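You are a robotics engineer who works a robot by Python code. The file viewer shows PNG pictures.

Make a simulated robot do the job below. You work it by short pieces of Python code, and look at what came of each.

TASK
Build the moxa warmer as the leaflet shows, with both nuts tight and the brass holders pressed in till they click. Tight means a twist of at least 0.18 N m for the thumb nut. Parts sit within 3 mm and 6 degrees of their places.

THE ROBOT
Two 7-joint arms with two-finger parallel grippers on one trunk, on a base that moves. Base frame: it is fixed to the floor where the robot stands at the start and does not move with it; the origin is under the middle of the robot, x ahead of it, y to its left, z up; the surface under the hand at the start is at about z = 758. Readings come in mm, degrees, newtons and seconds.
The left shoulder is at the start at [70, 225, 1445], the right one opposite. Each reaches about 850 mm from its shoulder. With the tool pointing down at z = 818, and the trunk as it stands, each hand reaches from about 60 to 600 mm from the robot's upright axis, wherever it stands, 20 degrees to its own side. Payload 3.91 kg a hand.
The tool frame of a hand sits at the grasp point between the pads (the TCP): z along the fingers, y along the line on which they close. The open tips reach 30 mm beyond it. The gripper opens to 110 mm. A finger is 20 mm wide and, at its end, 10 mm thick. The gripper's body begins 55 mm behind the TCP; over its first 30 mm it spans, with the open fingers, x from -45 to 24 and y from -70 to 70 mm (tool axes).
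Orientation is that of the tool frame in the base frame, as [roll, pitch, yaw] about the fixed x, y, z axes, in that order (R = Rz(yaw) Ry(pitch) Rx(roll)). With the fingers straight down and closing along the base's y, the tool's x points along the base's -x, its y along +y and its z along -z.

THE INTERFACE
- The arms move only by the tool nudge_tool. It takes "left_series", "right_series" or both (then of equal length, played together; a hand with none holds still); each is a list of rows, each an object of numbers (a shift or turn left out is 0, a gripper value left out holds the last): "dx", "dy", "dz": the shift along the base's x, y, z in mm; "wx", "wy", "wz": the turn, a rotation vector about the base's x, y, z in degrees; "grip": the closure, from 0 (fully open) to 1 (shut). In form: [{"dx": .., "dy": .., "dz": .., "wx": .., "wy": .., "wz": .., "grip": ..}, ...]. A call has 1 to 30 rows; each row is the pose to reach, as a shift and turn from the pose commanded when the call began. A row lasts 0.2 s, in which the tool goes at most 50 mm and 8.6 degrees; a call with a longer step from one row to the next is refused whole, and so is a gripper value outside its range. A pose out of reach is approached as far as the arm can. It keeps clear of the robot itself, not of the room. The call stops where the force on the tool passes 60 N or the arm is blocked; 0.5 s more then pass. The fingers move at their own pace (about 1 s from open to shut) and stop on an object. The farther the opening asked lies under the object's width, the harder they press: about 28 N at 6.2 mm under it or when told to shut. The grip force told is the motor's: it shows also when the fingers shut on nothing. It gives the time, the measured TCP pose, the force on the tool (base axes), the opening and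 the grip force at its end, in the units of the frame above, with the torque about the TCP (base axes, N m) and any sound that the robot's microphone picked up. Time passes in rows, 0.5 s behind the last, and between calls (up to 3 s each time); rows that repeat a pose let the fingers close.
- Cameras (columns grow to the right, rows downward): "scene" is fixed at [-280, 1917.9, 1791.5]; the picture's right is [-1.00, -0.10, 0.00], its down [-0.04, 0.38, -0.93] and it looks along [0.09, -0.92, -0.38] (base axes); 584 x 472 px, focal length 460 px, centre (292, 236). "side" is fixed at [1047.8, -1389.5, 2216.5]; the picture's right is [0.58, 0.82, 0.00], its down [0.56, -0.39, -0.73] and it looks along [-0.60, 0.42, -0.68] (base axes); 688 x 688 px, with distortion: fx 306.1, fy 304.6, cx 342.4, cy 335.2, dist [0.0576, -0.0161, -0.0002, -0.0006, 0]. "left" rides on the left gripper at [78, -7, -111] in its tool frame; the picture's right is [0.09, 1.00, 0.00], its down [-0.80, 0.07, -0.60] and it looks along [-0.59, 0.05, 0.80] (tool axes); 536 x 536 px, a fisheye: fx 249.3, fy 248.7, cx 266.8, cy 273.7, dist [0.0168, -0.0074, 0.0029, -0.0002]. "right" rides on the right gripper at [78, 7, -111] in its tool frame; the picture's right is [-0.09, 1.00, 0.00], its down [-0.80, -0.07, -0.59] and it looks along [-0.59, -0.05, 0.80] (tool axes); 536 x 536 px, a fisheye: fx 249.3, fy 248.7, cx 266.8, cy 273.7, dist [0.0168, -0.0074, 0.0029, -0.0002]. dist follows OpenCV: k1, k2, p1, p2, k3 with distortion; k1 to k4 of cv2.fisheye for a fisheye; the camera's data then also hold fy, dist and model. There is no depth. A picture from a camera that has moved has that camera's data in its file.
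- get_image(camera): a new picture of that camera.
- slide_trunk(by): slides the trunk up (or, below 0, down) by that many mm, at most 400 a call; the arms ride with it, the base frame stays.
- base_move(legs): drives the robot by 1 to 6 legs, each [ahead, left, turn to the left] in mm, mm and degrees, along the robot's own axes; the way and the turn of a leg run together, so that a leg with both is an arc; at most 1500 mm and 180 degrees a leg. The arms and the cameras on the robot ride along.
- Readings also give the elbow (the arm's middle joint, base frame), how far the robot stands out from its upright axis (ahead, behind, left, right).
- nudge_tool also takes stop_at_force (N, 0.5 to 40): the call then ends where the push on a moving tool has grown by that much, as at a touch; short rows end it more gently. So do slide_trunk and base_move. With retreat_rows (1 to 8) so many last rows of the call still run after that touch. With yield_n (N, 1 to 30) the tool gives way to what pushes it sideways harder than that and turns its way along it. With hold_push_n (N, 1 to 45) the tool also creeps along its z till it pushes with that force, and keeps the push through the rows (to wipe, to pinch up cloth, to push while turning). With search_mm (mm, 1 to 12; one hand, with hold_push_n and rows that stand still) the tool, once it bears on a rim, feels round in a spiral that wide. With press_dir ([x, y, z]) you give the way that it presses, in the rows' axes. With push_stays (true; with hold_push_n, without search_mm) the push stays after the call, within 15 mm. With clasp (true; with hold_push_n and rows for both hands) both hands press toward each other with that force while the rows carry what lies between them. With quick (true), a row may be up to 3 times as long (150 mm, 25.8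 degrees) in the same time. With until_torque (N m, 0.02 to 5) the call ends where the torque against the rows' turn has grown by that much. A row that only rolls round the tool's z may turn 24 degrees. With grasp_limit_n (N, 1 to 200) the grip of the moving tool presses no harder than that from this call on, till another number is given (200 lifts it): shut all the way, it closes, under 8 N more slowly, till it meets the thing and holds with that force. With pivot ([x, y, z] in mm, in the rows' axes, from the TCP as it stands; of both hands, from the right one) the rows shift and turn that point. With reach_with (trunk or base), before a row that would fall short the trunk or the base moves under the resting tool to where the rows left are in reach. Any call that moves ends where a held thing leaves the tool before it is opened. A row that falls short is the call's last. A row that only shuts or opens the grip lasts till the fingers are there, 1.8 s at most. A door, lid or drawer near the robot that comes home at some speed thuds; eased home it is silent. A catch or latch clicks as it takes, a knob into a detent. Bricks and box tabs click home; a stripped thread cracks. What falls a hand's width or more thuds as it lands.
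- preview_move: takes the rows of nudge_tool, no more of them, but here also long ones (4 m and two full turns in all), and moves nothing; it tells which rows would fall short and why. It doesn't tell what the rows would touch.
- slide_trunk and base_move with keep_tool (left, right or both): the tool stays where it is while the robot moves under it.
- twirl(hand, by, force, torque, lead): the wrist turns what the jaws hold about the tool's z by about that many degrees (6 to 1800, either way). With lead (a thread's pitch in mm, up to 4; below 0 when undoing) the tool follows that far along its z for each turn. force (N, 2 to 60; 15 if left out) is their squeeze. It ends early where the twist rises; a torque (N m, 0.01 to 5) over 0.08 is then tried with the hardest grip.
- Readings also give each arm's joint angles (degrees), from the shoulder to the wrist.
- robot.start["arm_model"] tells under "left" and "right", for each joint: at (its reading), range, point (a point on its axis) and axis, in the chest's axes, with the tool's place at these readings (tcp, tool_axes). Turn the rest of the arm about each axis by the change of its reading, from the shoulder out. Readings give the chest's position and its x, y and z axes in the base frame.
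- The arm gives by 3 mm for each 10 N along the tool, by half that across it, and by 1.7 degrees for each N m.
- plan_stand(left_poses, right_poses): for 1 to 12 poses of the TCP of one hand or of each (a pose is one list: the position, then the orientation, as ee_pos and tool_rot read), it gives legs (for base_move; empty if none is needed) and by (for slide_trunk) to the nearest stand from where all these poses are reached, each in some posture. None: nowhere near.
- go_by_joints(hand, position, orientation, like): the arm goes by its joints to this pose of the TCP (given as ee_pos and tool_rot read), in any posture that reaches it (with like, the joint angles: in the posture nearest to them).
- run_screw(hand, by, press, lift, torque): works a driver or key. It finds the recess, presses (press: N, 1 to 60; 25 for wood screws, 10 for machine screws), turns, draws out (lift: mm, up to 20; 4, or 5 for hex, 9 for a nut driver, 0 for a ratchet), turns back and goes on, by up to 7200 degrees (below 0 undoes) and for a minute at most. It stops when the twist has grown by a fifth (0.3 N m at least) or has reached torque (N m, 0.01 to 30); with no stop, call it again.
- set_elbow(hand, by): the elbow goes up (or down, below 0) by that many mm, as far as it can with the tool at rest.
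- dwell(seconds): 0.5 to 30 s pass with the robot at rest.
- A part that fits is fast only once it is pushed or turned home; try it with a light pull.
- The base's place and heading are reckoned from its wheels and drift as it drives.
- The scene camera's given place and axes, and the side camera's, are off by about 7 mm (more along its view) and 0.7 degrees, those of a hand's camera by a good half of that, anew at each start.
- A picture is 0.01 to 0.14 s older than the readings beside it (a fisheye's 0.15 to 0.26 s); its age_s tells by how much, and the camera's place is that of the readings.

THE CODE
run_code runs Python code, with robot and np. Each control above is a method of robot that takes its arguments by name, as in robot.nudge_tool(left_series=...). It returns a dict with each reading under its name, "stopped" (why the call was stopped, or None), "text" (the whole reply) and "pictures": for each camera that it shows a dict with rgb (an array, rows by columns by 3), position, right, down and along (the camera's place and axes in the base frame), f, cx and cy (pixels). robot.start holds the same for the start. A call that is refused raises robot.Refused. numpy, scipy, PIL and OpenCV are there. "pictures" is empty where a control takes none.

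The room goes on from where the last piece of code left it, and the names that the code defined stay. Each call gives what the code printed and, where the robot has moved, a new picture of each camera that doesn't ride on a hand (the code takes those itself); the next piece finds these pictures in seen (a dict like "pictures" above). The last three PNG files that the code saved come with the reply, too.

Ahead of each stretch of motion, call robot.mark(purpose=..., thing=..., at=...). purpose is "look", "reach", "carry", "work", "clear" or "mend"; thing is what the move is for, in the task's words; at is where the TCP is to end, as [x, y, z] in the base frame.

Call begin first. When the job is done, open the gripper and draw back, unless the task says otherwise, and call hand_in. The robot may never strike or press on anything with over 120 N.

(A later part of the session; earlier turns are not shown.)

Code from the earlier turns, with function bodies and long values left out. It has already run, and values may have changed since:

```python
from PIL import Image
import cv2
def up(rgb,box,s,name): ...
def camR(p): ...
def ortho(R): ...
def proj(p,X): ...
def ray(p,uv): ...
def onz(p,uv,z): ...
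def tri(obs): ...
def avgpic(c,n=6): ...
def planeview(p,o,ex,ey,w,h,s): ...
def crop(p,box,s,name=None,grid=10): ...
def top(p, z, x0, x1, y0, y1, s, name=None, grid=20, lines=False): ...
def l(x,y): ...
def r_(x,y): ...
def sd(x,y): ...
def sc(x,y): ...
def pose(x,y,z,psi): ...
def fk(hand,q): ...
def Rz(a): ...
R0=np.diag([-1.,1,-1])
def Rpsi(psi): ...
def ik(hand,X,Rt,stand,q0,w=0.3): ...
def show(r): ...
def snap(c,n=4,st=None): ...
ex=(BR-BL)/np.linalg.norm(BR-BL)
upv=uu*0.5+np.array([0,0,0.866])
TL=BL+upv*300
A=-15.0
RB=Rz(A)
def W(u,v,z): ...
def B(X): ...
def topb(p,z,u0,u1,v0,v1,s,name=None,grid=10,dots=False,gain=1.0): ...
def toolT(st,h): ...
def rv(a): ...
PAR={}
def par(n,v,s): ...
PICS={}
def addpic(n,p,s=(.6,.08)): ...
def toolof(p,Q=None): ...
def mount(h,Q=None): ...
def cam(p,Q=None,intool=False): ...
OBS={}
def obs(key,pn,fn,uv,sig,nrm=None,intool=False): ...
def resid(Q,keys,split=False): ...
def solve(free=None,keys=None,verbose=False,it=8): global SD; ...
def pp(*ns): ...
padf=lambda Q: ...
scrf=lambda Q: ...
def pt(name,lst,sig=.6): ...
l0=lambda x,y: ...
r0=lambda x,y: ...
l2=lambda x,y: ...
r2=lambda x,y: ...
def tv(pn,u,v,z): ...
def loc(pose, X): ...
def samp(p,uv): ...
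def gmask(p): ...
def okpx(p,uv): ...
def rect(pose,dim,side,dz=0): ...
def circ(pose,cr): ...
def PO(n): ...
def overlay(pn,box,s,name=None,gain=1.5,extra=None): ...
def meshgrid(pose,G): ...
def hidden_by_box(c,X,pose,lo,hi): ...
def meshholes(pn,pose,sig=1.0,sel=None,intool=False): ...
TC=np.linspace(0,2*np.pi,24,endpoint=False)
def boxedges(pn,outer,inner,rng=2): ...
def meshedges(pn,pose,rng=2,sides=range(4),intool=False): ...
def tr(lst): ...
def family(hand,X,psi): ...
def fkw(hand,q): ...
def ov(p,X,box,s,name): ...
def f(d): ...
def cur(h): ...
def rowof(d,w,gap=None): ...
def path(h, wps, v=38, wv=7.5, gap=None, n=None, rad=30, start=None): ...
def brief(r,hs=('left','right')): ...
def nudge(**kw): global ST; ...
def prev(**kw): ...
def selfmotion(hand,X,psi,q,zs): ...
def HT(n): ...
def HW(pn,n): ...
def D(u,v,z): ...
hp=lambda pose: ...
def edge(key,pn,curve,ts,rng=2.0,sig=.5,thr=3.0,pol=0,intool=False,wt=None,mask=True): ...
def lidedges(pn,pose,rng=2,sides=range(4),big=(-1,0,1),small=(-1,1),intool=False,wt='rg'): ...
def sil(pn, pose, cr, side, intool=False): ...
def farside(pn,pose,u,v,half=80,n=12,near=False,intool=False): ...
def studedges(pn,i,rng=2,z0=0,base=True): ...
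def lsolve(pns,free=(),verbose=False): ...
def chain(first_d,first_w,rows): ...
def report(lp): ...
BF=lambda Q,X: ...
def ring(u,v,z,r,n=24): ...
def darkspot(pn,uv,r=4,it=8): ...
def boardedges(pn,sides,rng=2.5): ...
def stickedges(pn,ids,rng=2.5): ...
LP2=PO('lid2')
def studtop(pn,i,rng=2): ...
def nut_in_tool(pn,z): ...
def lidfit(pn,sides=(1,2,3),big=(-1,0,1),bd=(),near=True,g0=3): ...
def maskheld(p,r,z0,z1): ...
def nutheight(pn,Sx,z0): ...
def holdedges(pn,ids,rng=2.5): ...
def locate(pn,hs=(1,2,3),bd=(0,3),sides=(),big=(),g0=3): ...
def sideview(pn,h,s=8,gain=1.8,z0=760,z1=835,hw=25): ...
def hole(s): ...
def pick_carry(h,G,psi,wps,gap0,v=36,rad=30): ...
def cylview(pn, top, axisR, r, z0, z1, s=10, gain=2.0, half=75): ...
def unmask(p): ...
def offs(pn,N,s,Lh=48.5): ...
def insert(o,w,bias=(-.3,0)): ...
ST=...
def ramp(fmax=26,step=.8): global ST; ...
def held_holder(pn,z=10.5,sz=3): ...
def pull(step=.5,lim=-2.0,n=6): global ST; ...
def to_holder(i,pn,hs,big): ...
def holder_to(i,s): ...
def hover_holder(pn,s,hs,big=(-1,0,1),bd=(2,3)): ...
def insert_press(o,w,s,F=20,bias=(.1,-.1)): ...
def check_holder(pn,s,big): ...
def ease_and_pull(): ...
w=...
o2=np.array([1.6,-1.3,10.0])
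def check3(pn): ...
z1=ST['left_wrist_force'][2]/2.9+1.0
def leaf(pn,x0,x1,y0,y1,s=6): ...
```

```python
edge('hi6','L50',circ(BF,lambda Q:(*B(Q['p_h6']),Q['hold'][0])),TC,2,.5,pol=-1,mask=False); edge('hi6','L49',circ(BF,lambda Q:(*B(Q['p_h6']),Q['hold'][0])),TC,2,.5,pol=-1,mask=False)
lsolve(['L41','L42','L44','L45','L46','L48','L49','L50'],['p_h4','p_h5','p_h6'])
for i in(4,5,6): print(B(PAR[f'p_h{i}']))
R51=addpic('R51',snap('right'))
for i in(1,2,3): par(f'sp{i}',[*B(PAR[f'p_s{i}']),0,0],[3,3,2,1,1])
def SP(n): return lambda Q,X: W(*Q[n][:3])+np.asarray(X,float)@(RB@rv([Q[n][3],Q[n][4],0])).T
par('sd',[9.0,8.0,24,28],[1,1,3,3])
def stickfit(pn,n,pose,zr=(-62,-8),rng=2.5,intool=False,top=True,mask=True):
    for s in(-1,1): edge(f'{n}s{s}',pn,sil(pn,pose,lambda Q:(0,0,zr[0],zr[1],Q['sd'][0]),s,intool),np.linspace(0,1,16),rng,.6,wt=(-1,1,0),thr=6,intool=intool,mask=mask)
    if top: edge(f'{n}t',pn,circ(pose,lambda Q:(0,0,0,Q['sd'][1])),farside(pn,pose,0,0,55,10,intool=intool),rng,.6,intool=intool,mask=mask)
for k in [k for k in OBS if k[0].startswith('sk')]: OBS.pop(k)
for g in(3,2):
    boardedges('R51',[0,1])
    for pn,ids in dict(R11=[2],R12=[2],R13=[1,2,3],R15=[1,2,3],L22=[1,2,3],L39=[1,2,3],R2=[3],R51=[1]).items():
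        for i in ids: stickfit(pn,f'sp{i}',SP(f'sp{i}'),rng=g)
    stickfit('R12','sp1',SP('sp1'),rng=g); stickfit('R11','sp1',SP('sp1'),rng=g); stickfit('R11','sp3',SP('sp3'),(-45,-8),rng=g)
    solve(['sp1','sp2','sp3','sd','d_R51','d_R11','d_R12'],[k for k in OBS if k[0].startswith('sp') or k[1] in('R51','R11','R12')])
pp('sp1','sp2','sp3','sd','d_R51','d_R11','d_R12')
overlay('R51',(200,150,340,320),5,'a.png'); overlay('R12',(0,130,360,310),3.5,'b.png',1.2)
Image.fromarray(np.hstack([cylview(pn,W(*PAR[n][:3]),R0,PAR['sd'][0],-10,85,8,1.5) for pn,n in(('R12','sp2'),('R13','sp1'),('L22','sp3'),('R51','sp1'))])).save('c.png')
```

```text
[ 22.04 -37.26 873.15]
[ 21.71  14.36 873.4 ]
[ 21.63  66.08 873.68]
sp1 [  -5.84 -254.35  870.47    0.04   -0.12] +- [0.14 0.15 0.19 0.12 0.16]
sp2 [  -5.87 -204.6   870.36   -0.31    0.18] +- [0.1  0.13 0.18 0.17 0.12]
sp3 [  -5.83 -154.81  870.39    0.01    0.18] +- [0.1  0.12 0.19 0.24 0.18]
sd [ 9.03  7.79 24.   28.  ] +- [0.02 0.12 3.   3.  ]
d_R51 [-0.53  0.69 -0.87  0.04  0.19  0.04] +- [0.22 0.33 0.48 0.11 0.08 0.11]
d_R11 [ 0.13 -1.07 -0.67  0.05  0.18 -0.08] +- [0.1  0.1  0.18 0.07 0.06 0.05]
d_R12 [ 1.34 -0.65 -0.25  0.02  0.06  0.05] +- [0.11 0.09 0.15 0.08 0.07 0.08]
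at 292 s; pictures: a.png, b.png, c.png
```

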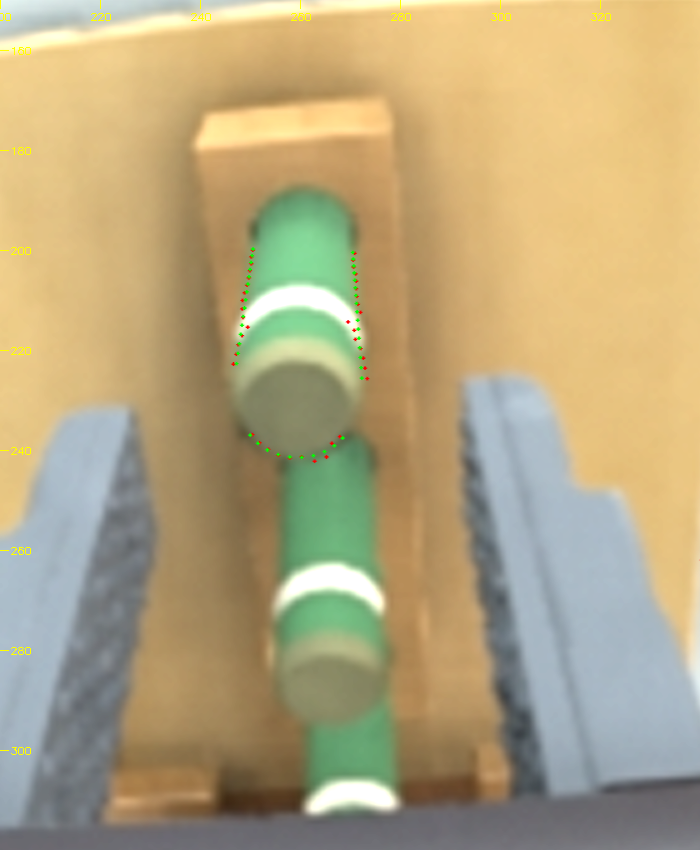

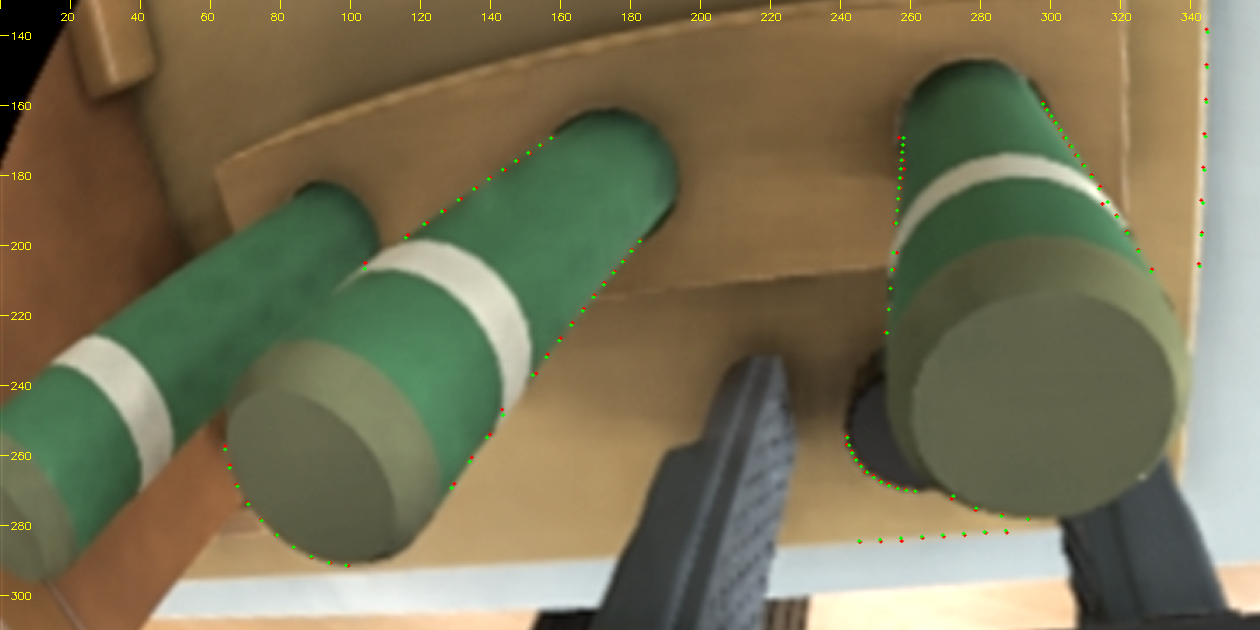

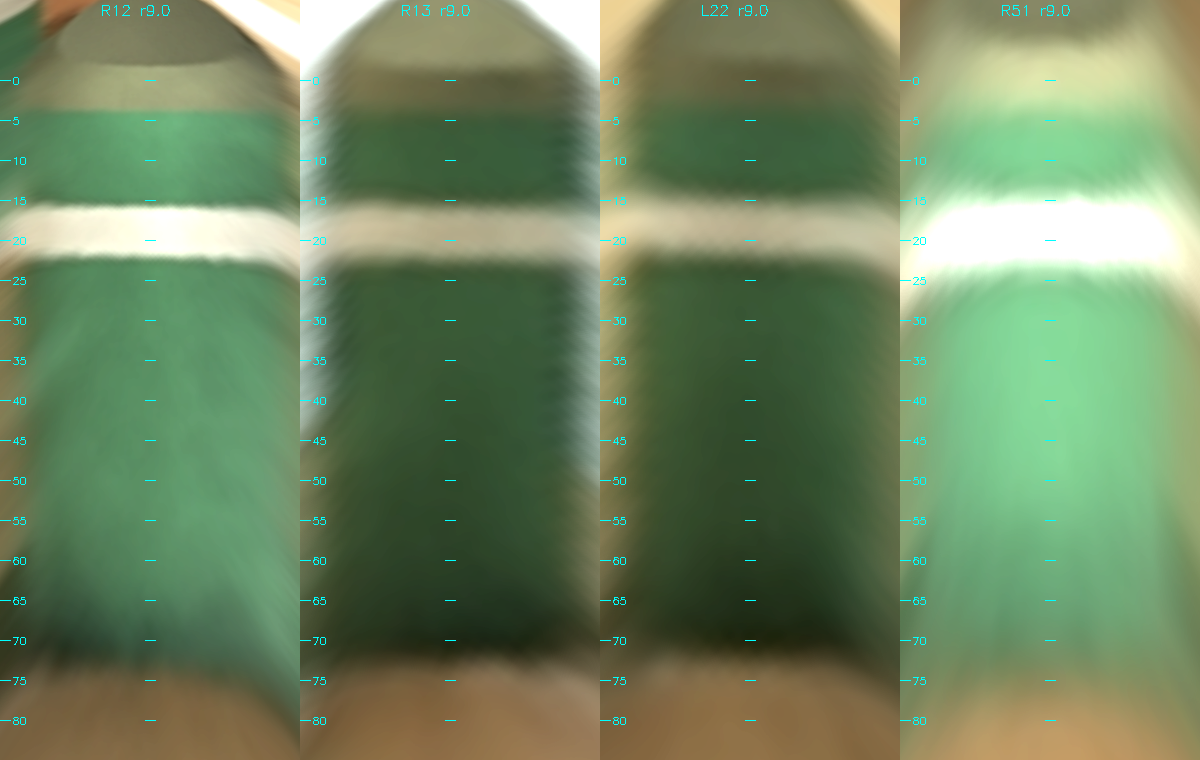

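```python
PR=A+90
X0,Rc=cur('left'); XP=W(0,245,925)
lr=[rowof((0,0,-1.5),(0,0,0)),rowof((0,0,-1.5),(0,0,0),40)]+path('left',[(X0+[0,0,40],None),(XP,A+205)],rad=18)
G=W(*PAR['sp1'][:3])+[0,0,-1]
rr=[rowof((0,0,0),(0,0,0))]*2+path('right',[(G+[0,0,30],PR),(G,None)],v=16,gap=34,rad=6,n=len(lr)-2)
if prev(left_series=lr,right_series=rr):
    robot.mark(purpose='reach',thing='moxa stick',at=G.tolist())
    nudge(left_series=lr,right_series=rr)
def at_stick(pn,i):
    p=addpic(pn,snap('right'))
    for g in(3,2): boardedges(pn,[0,1]); stickfit(pn,f'sp{i}',SP(f'sp{i}'),(-62,-25),rng=g); bandfit(pn,f'sp{i}',SP(f'sp{i}'),g); lsolve(pn)
    t,R=toolof(p); print('top in tool',(W(*PAR[f'sp{i}'][:3])-t)@R,'tilt',R[:,2]@RB*57.3); overlay(pn,(160,130,380,320),4,'a.png',1.2)
def bandfit(pn,n,pose,g=2,intool=False):
    a=farside(pn,pose,0,0,55,12,near=True,intool=intool)
    edge(f'{n}b1',pn,circ(pose,lambda Q:(0,0,-15.9,9.1)),a,g,.5,pol=-1,intool=intool,mask=False); edge(f'{n}b2',pn,circ(pose,lambda Q:(0,0,-22.1,9.1)),a,g,.5,pol=1,intool=intool,mask=False)
at_stick('R52',1)
L52=addpic('L52',snap('left')); crop(L52,(0,0,536,400),2.2,'b.png',20);
```

```text
preview: every row is in reach
t 294.7 stopped: None
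  left uvz [ -1.18 247.43 928.1 ] rot [180.0, 0.2, 10.2] F(uvz) [-0.17 -1.29 -0.6 ] T [ 0.01  0.01 -0.02] gap 40.2 0.0 q [82.7, 78.2, -117.9, 129.9, -62.5, -22.8, -18.1]
  right uvz [  -6.01 -254.22  870.1 ] rot [-180.0, 0.0, -104.9] F(uvz) [ 0.38  0.52 -0.2 ] T [ 0.01 -0.01 -0.01] gap 34.3 0.0 q [67.2, 58.9, -112.4, 122.8, -58.3, -31.9, 56.8]
   left joints allow a turn about the tool's z of : [150.0, -190.0]
   right joints allow a turn about the tool's z of : [120.0, -240.0]
top in tool [ 0.4  -0.52 -1.01] tilt [  0.01   0.03 -57.3 ]
at 295 s; pictures: scene, side, a.png, b.png
```

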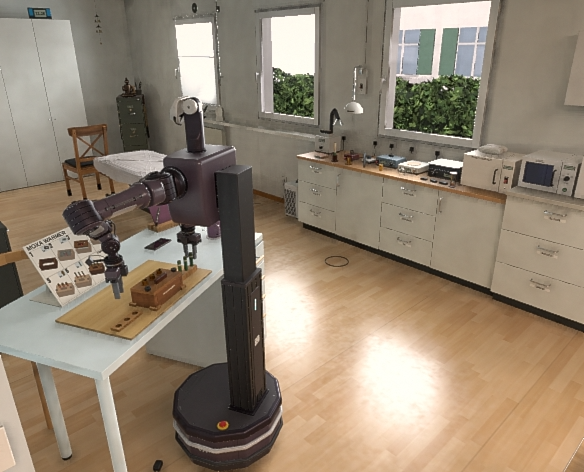

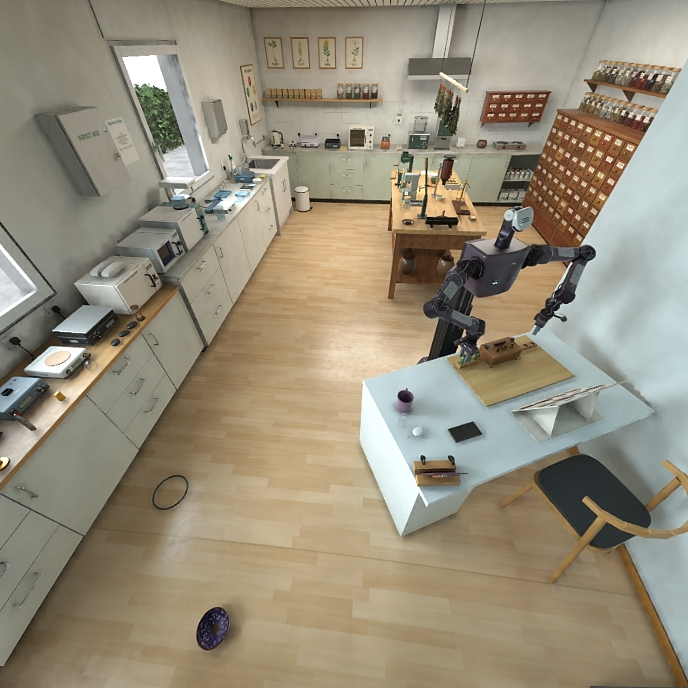

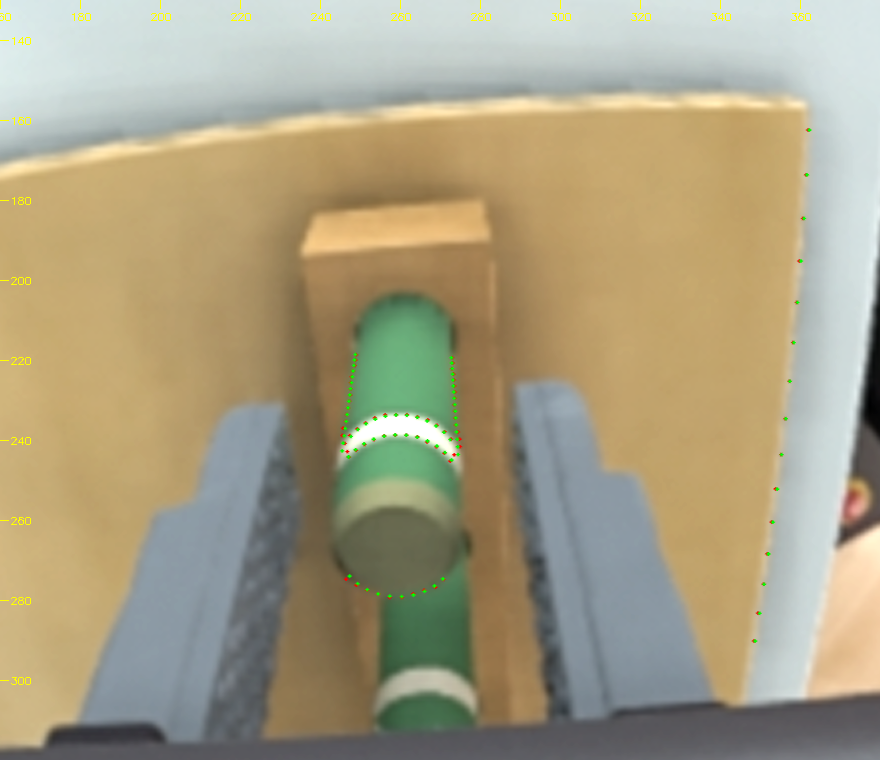

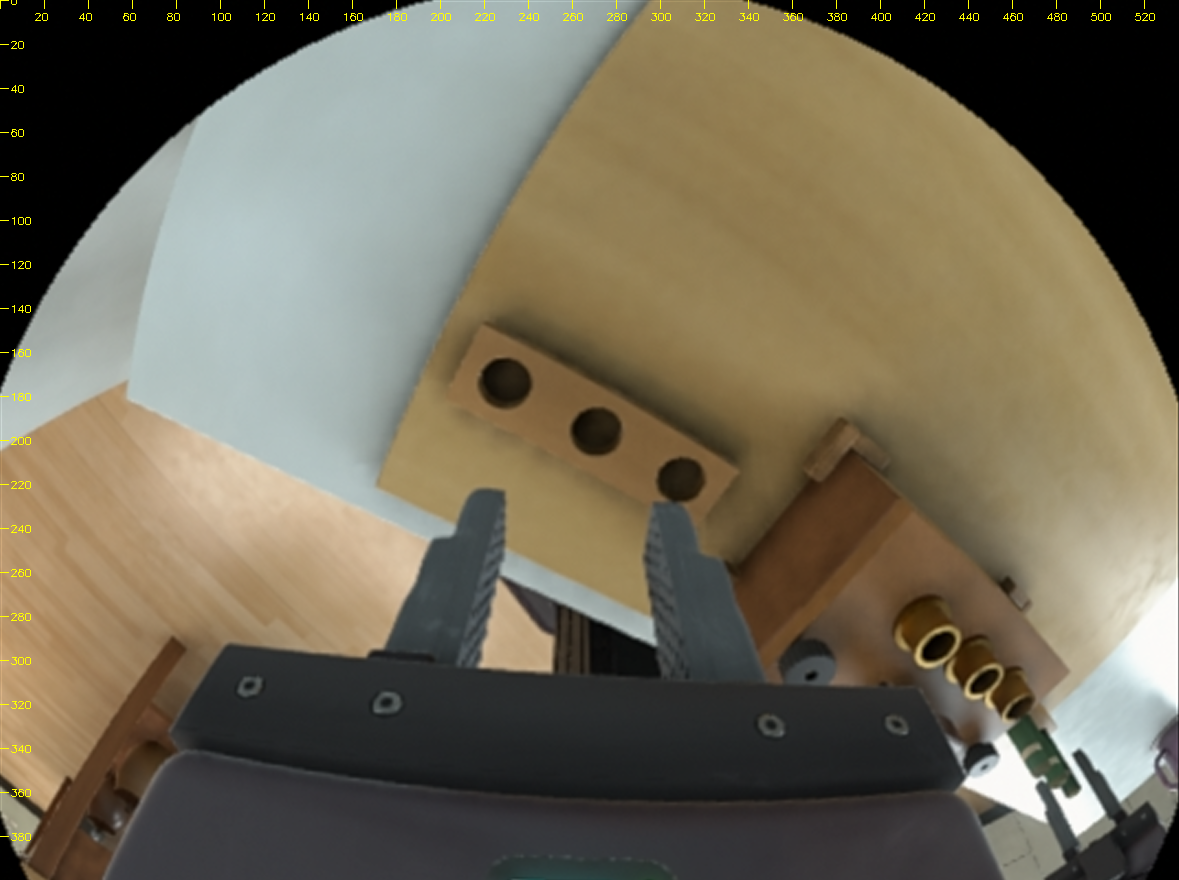

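```python
def stick_carry(i,j):
    X0,Rc=cur('right'); e=(W(*PAR[f'sp{i}'][:3])-X0)@Rc; d=Rc@np.array([e[0],e[1],0]); Ho=PAR[f'p_h{j}']
    rows=[rowof(d,(0,0,0),28),rowof(d,(0,0,0),0),rowof(d,(0,0,0),0)]+chain(d,(0,0,0),path('right',[(X0+d+[0,0,135],None),(Ho+[0,0,131],PR),(Ho+[0,0,107],None)],start=(X0+d,Rc),v=34,rad=25))
    if prev(right_series=rows):
        robot.mark(purpose='carry',thing='moxa stick',at=(Ho+[0,0,50]).tolist())
        nudge(right_series=rows,grasp_limit_n=15); return True
if stick_carry(1,6):
    R53=addpic('R53',snap('right')); L53=addpic('L53',snap('left'))
    crop(R53,(100,40,420,320),3.5,'a.png',20); crop(L53,(370,240,536,440),5,'b.png',20)
```

```text
preview: every row is in reach
t 300.5 stopped: None
  right uvz [ 21.09  67.35 980.2 ] rot [-180.0, 0.0, -104.9] F(uvz) [-0.16 -0.56 -0.6 ] T [ 0.03 -0.01 -0.02] gap 17.2 13.5 q [93.7, -9.9, -109.9, 98.9, -69.1, 0.2, 108.0]
   right joints allow a turn about the tool's z of : [70.0, -120.0]
at 300 s; pictures: scene, side, a.png, b.png
```

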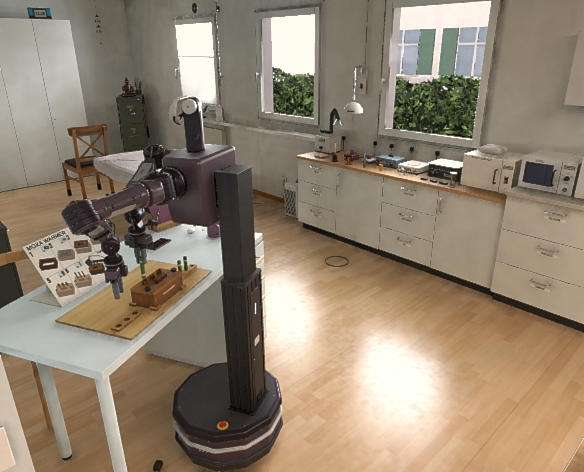

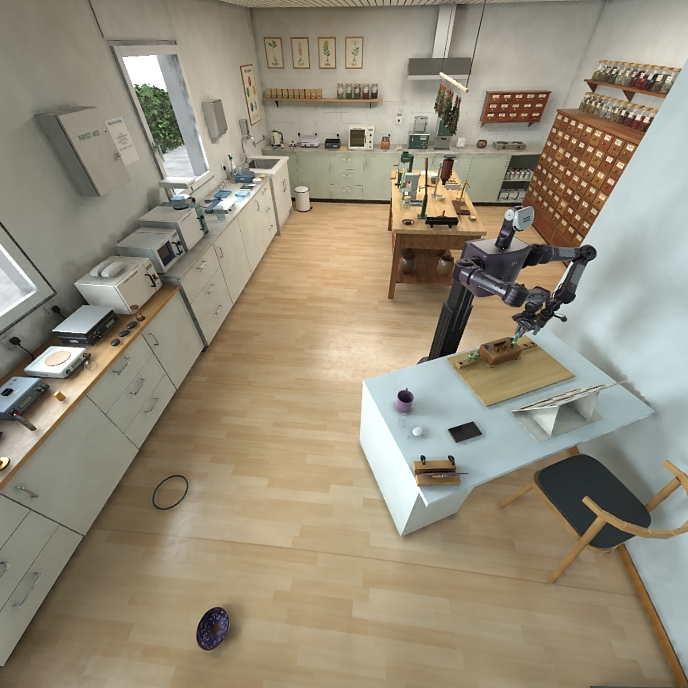

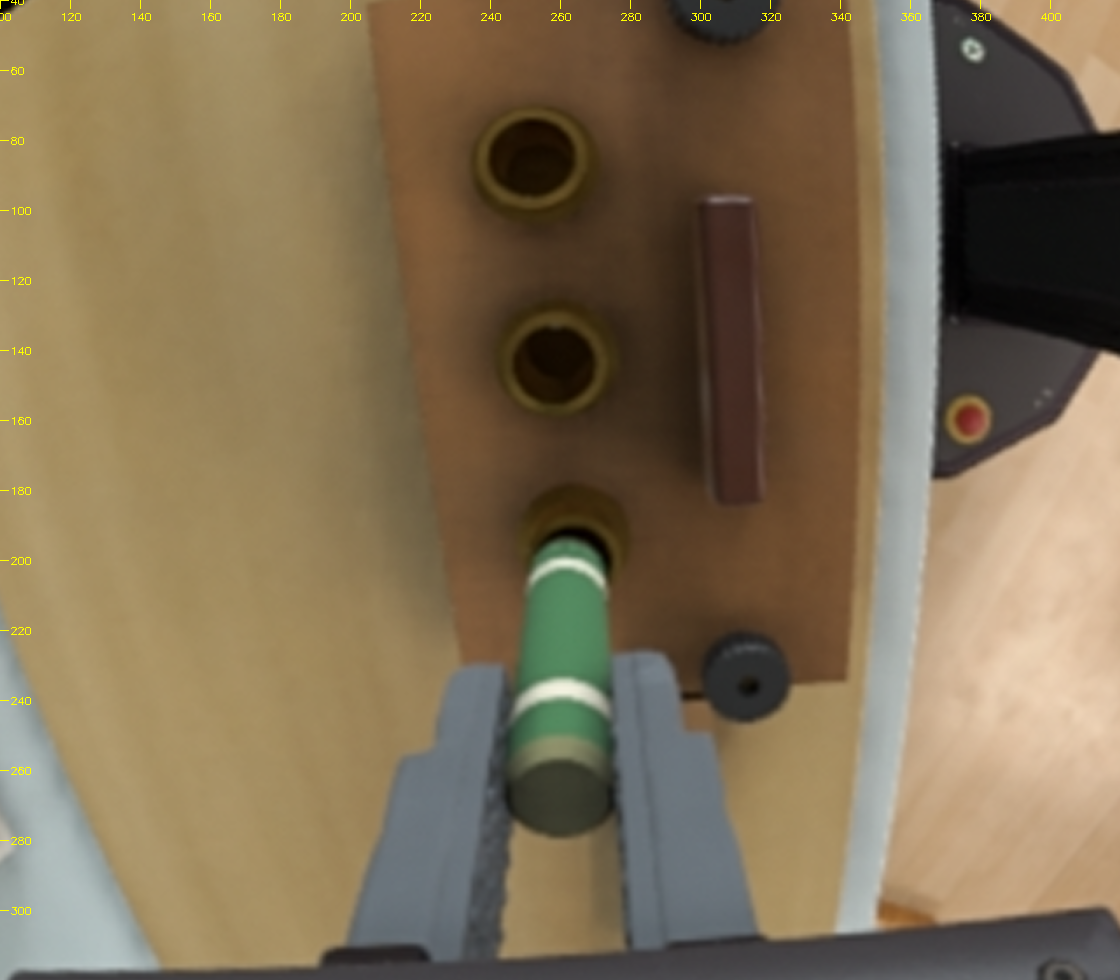

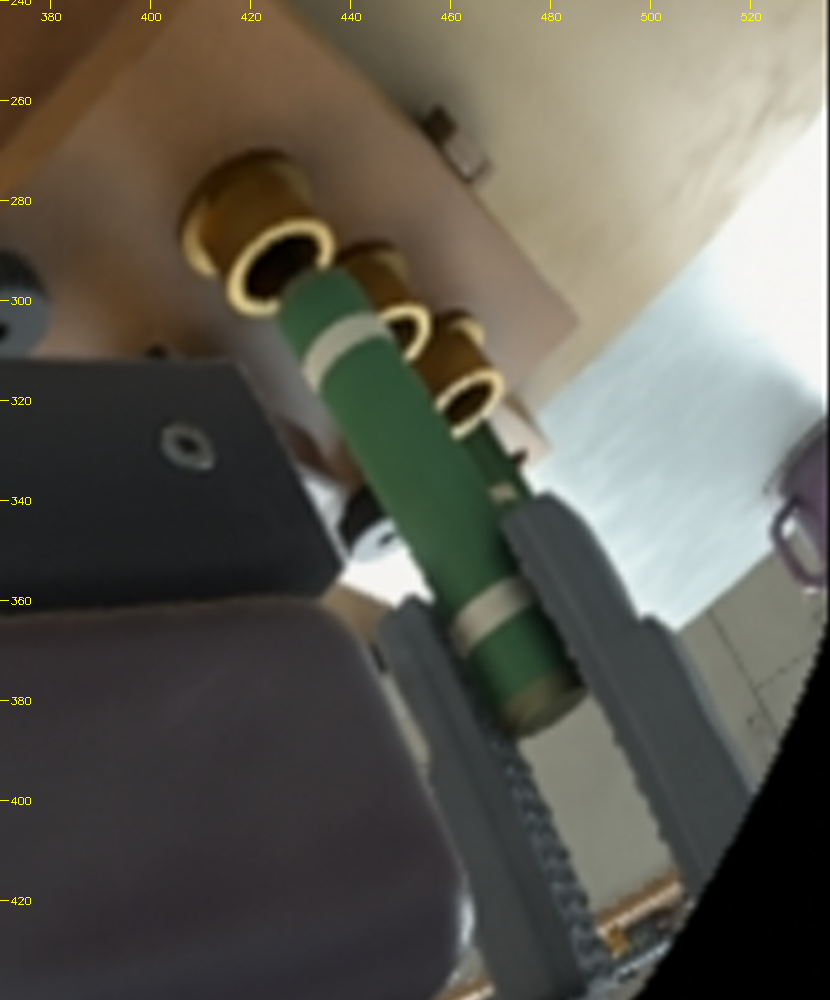

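```python
par('sl',[100],3)
def lowband(pn,n,pose,g=2,intool=False):
    a=farside(pn,pose,0,0,55,12,near=True,intool=intool)
    edge(f'{n}b3',pn,circ(pose,lambda Q:(0,0,22.1-Q['sl'][0],9.1)),a,g,.5,pol=-1,intool=intool,mask=False); edge(f'{n}b4',pn,circ(pose,lambda Q:(0,0,15.9-Q['sl'][0],9.1)),a,g,.5,pol=1,intool=intool,mask=False)
def hover_stick(rn,ln,j,free_h,left_h,useleft=True,free=()):
    n='st_'+rn; par(n,[0,0,-1,0,0,0],[2,2,2,1,1.5,.001]); pt_=HT(n); pw=HW(rn,n); p=PICS[rn]; maskheld(p,10.5,-3,97)
    pl=PICS[ln]; m=gmask(pl); cv2.fillPoly(m,[np.array([(380,250),(530,250),(520,400),(450,400),(445,345),(422,308),(380,306)],np.int32)],1)
    for g in(3,2,1.5):
        stickfit(rn,n,pt_,(-76,-36),g,intool=True,mask=False); bandfit(rn,n,pt_,g,True); lowband(rn,n,pt_,g,True)
        holdedges(rn,free_h,g); lidedges(rn,LP2,g,sides=(0,1,3),big=(),small=()); boardedges(rn,[1])
        if useleft:
            stickfit(ln,n,pw,(-76,-36),g,top=False,mask=False); bandfit(ln,n,pw,g); lowband(ln,n,pw,g)
            boardedges(ln,[3]); lidedges(ln,LP2,g,sides=(1,),big=(),small=())
            for i in left_h:
                q=B(PAR[f'p_h{i}']); edge(f'hi{i}',ln,circ(BF,lambda Q,i=i:(*B(Q[f'p_h{i}']),Q['hold'][0])),farside(ln,BF,q[0],q[1],110,18,near=True) if i==j else TC,g,.5,pol=-1,mask=False)
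        lsolve([rn,ln] if useleft else [rn],[n,*free])
    t,R=toolof(p); N=pt_(PAR,[(0,0,-PAR['sl'][0])])[0]; ax=np.diff(pw(PAR,[(0,0,0),(0,0,-1)]),axis=0)[0]
    print(PAR[n],'len',PAR['sl'],'d',PAR['d_'+rn],PAR['d_'+ln]); print('foot-rim',B(t+R@N)-B(PAR[f'p_h{j}']),'axis',ax@RB*57.3)
    w=np.degrees(np.cross(ax,[0,0,-1])); o=B(t+rv(w)@R@N)-B(PAR[f'p_h{j}']); print(o,w)
    overlay(rn,(190,60,360,300),4,'a.png',1.3); overlay(ln,(390,250,520,400),6,'b.png',1.3); return o,w
hover_stick('R53','L53',6,[4,5,6],[6,4],useleft=False)
o,w=hover_stick('R53','L53',6,[4,5,6],[6,4],free=['sl'])
```

```text
[ 0.07 -0.1  -1.05  0.06  0.02 -0.  ] len [100.] d [ 1.38 -1.84  0.08 -0.03 -0.01  0.03] [0. 0. 0. 0. 0. 0.]
foot-rim [ 1.49 -0.31  7.65] axis [  0.07  -0.05 -57.3 ]
[ 1.37 -0.22  7.65] [0.07 0.05 0.  ]
[ 0.78 -0.02 -2.14  0.09 -0.3   0.  ] len [100.22] d [ 1.36 -1.9   0.31 -0.01 -0.    0.04] [ 1.32 -0.89 -0.61  0.08  0.    0.1 ]
foot-rim [ 1.44 -0.48  8.76] axis [  0.09   0.29 -57.3 ]
[ 1.28 -0.98  8.77] [-0.26  0.16  0.  ]
at 300 s; pictures: a.png, b.png
```

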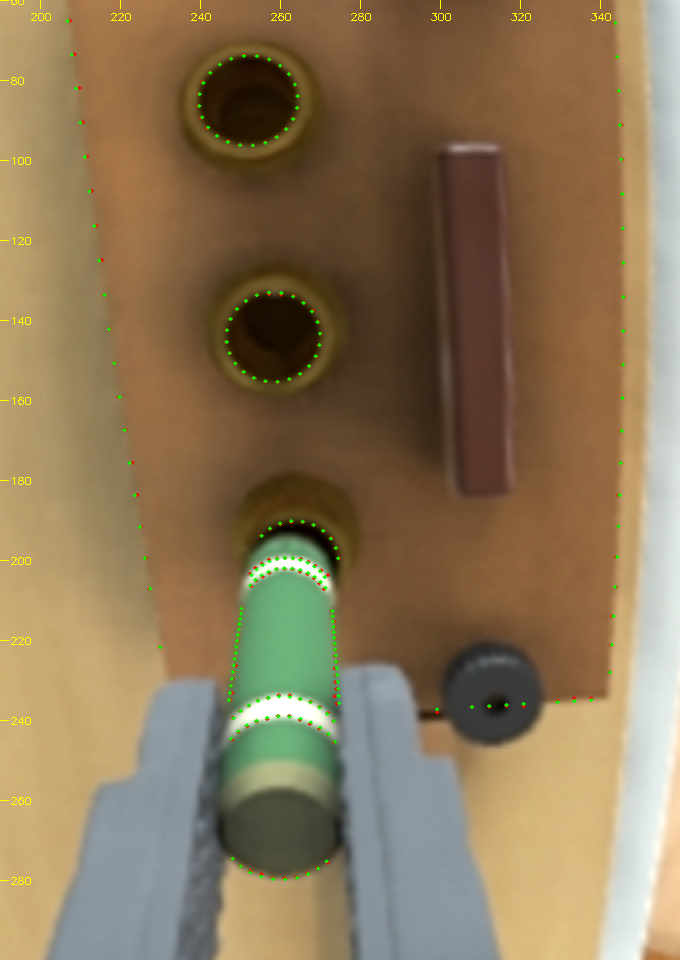

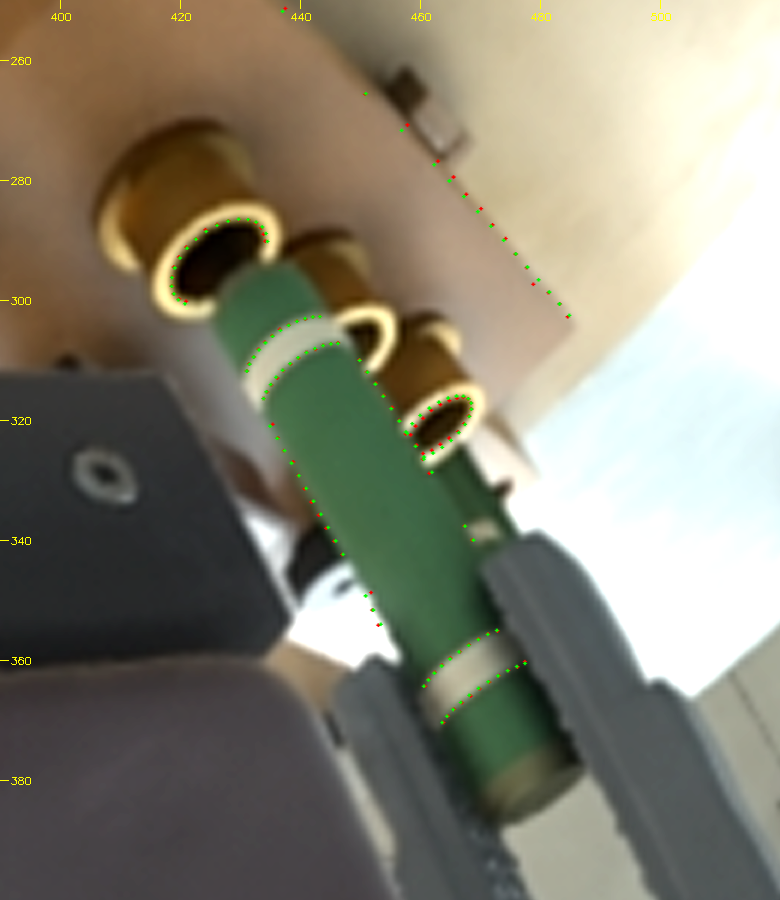

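```python
PAR['sl'][:]=100
def stick_down(o,w):
    zs=[z for z in (-6.5,-4,-1.5,1,4,8,13,18,23,28,33,38,42,44.5,46.5,48,49.5,51,52.5) if z>-o[2]+.5]
    nudge(right_series=[rowof(D(-o[0],-o[1],-(o[2]+z)),w) for z in zs],stop_at_force=4)
def stick_check(rn,src,j,free_h):
    p=addpic(rn,snap('right')); maskheld(p,13,-3,70); n='st_'+rn; par(n,PAR['st_'+src],[1,1,2,1,1,.001])
    for g in(3,2,1.5):
        holdedges(rn,free_h,g); lidedges(rn,LP2,g,sides=(0,1,2,3),big=(),small=()); boardedges(rn,[1]); stickfit(rn,n,HT(n),(-48,-36),g,intool=True,mask=False); bandfit(rn,n,HT(n),g,True); lsolve(rn,[n])
    print(PAR[n],'top-rim',B(HW(rn,n)(PAR,[(0,0,0)])[0])-B(PAR[f'p_h{j}']))
    overlay(rn,(140,20,400,310),3.5,'a.png',1.3); crop(snap('left'),(390,250,520,400),6,'b.png',20)
stick_down(np.array([1.45,-.4,8.2]),np.zeros(3)); stick_check('R54','R53',6,[4,5])
```

```text
t 304.5 stopped: stopped in row 18 (right hand): the force on the tool changed by as much as was asked; the commanded pose now lies on the row's line, as far along as the tool got
  right uvz [ 20.32  66.73 926.2 ] rot [179.9, 0.1, -104.9] F(uvz) [-0.85  0.08  0.7 ] T [0.05 0.04 0.02] gap 17.2 13.0 q [88.0, -12.1, -116.6, 93.6, -63.8, -3.7, 105.0]
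   right joints allow a turn about the tool's z of : [70.0, -80.0]
   stopped in row 18 (right hand) : the force on the tool changed by as much as was asked; the commanded pose now lies on the row's line, as far along as the tool got
[ 0.07  0.02 -1.    0.59 -0.24  0.  ] top-rim [ 0.44 -0.46 52.55]
at 304 s; pictures: scene, side, a.png, b.png
```

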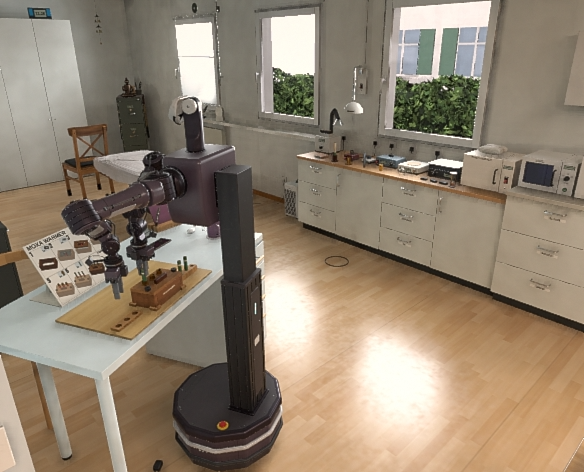

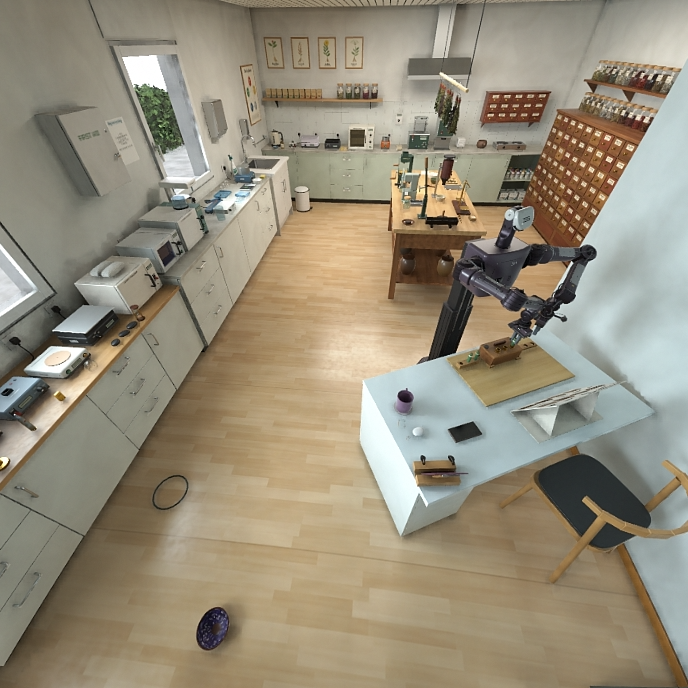

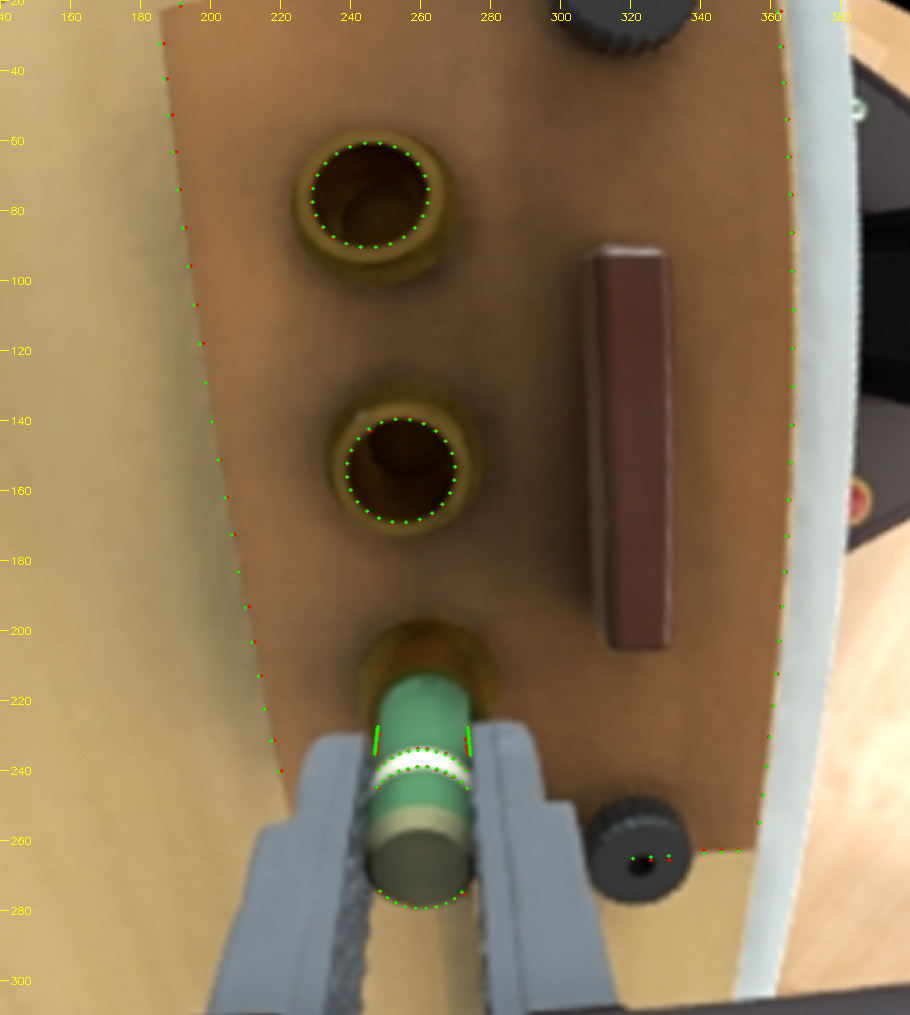

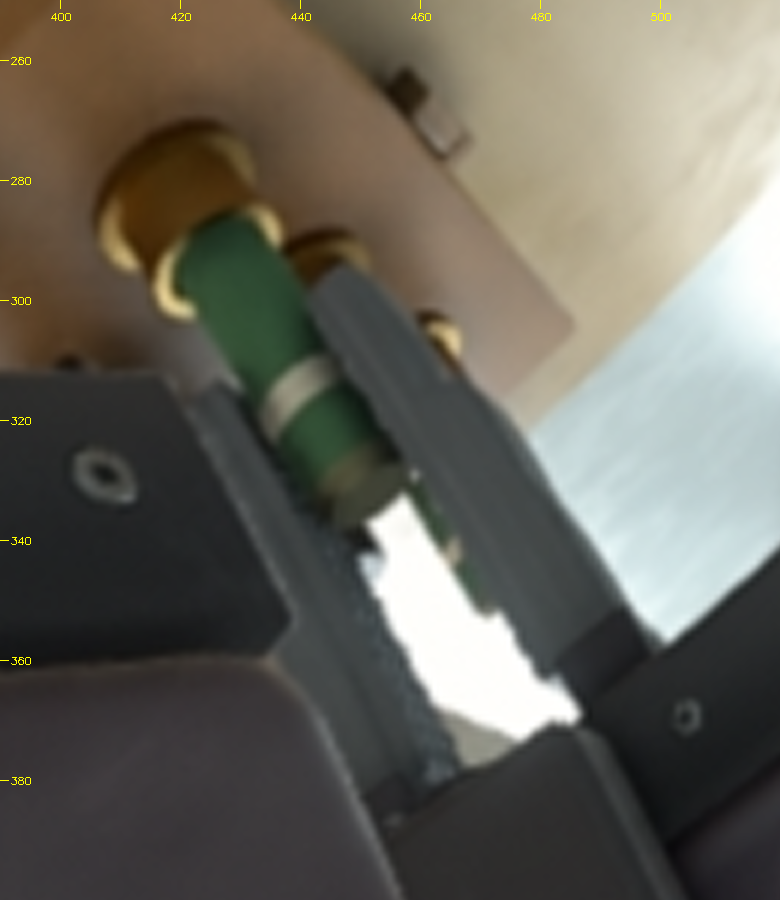

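```python
def to_stick(i,pn):
    X0,Rc=cur('right'); G=W(*PAR[f'sp{i}'][:3])+[0,0,-1]
    rr=[rowof((0,0,0),(0,0,0),34)]+path('right',[(X0+D(0,-25,22),None),(G+[0,0,58],PR),(G,None)],v=34,rad=20)
    if prev(right_series=rr):
        robot.mark(purpose='reach',thing='moxa stick',at=G.tolist())
        nudge(right_series=rr); at_stick(pn,i)
to_stick(2,'R55'); crop(snap('left'),(390,250,536,420),6,'b.png',20);
```

```text
preview: every row is in reach
t 307.9 stopped: None
  right uvz [  -8.24 -204.92  868.7 ] rot [-179.7, 0.0, -105.3] F(uvz) [ 0.16 -0.99  0.1 ] T [-0.    0.04 -0.03] gap 34.2 0.1 q [78.4, 42.5, -125.8, 121.7, -54.8, -29.5, 72.8]
   right joints allow a turn about the tool's z of : [110.0, -250.0]
top in tool [ 0.09 -1.43 -0.11] tilt [  0.16  -0.   -57.3 ]
at 308 s; pictures: scene, side, a.png, b.png
```

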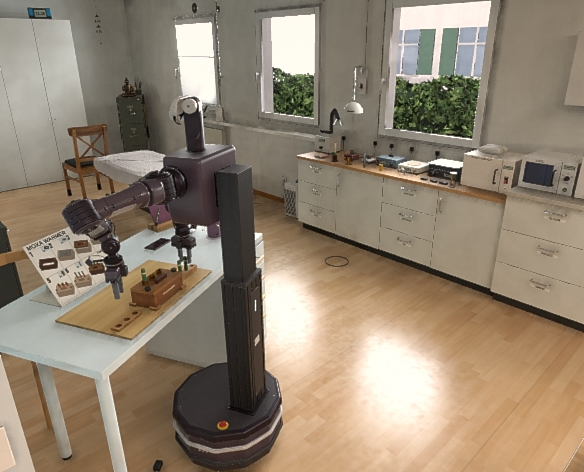

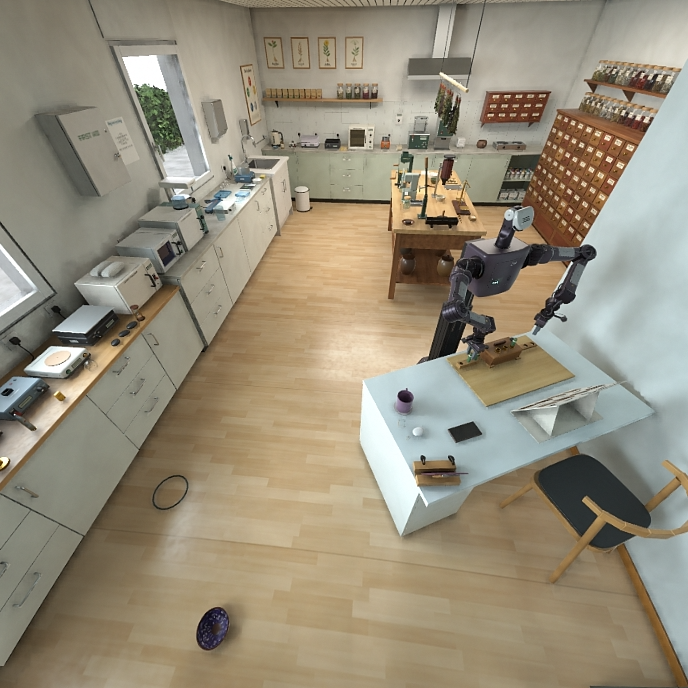

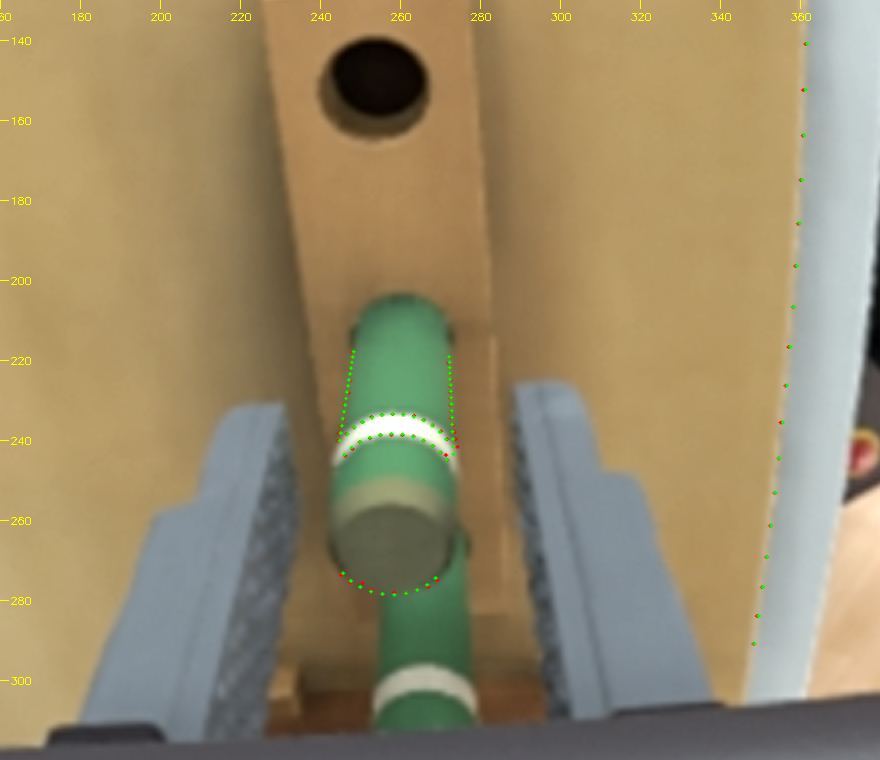

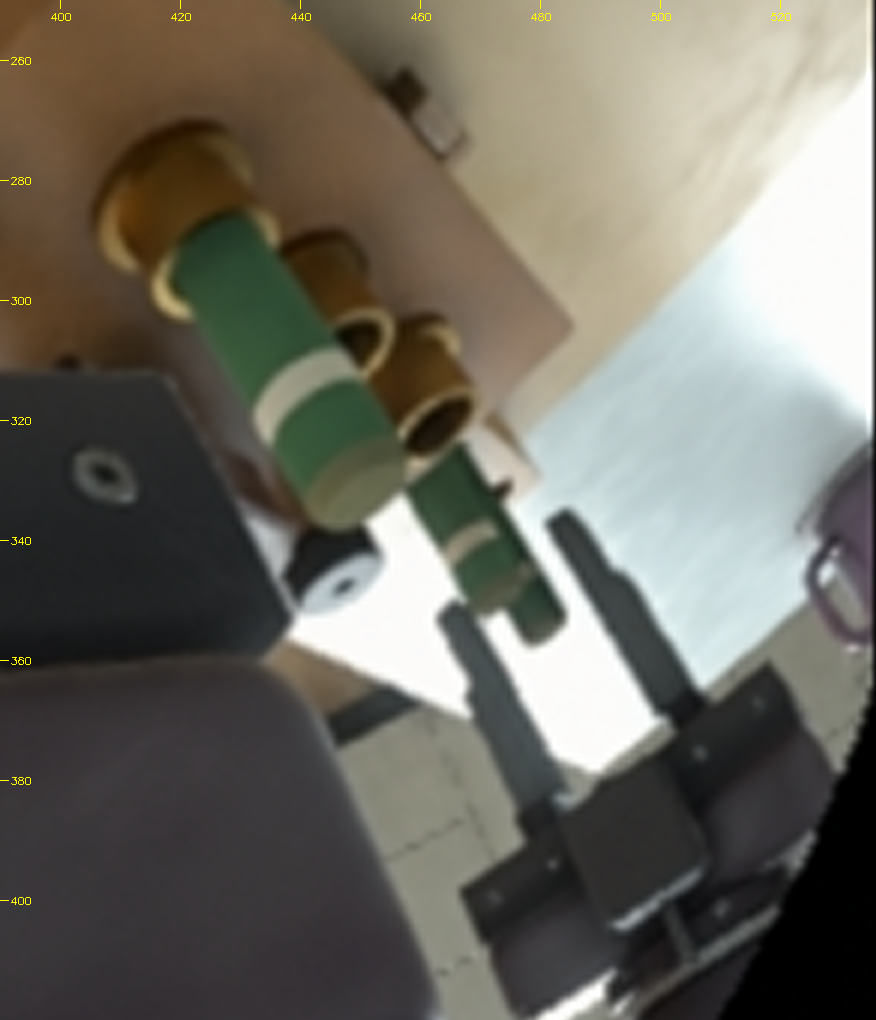

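```python
if stick_carry(2,5):
    R56=addpic('R56',snap('right')); L56=addpic('L56',snap('left'))
    o,w=hover_stick('R56','L56',5,[4,5],[],useleft=False)
```

```text
preview: every row is in reach
t 312.1 stopped: None
  right uvz [ 20.89  14.4  980.1 ] rot [-179.9, -0.1, -104.9] F(uvz) [ 0.71 -0.33  0.3 ] T [-0.01 -0.02  0.01] gap 16.8 12.5 q [94.0, -0.9, -111.1, 108.5, -68.8, -3.0, 108.0]
   right joints allow a turn about the tool's z of : [70.0, -200.0]
[-0.18 -0.23 -1.15 -0.26 -0.15 -0.  ] len [100.] d [ 1.25 -0.77  1.52  0.02  0.1   0.03] [0. 0. 0. 0. 0. 0.]
foot-rim [ 0.36 -0.13  9.38] axis [ -0.26   0.04 -57.3 ]
[ 0.81 -0.2   9.38] [-0.11 -0.24 -0.  ]
at 312 s; pictures: scene, side, a.png, b.png
```

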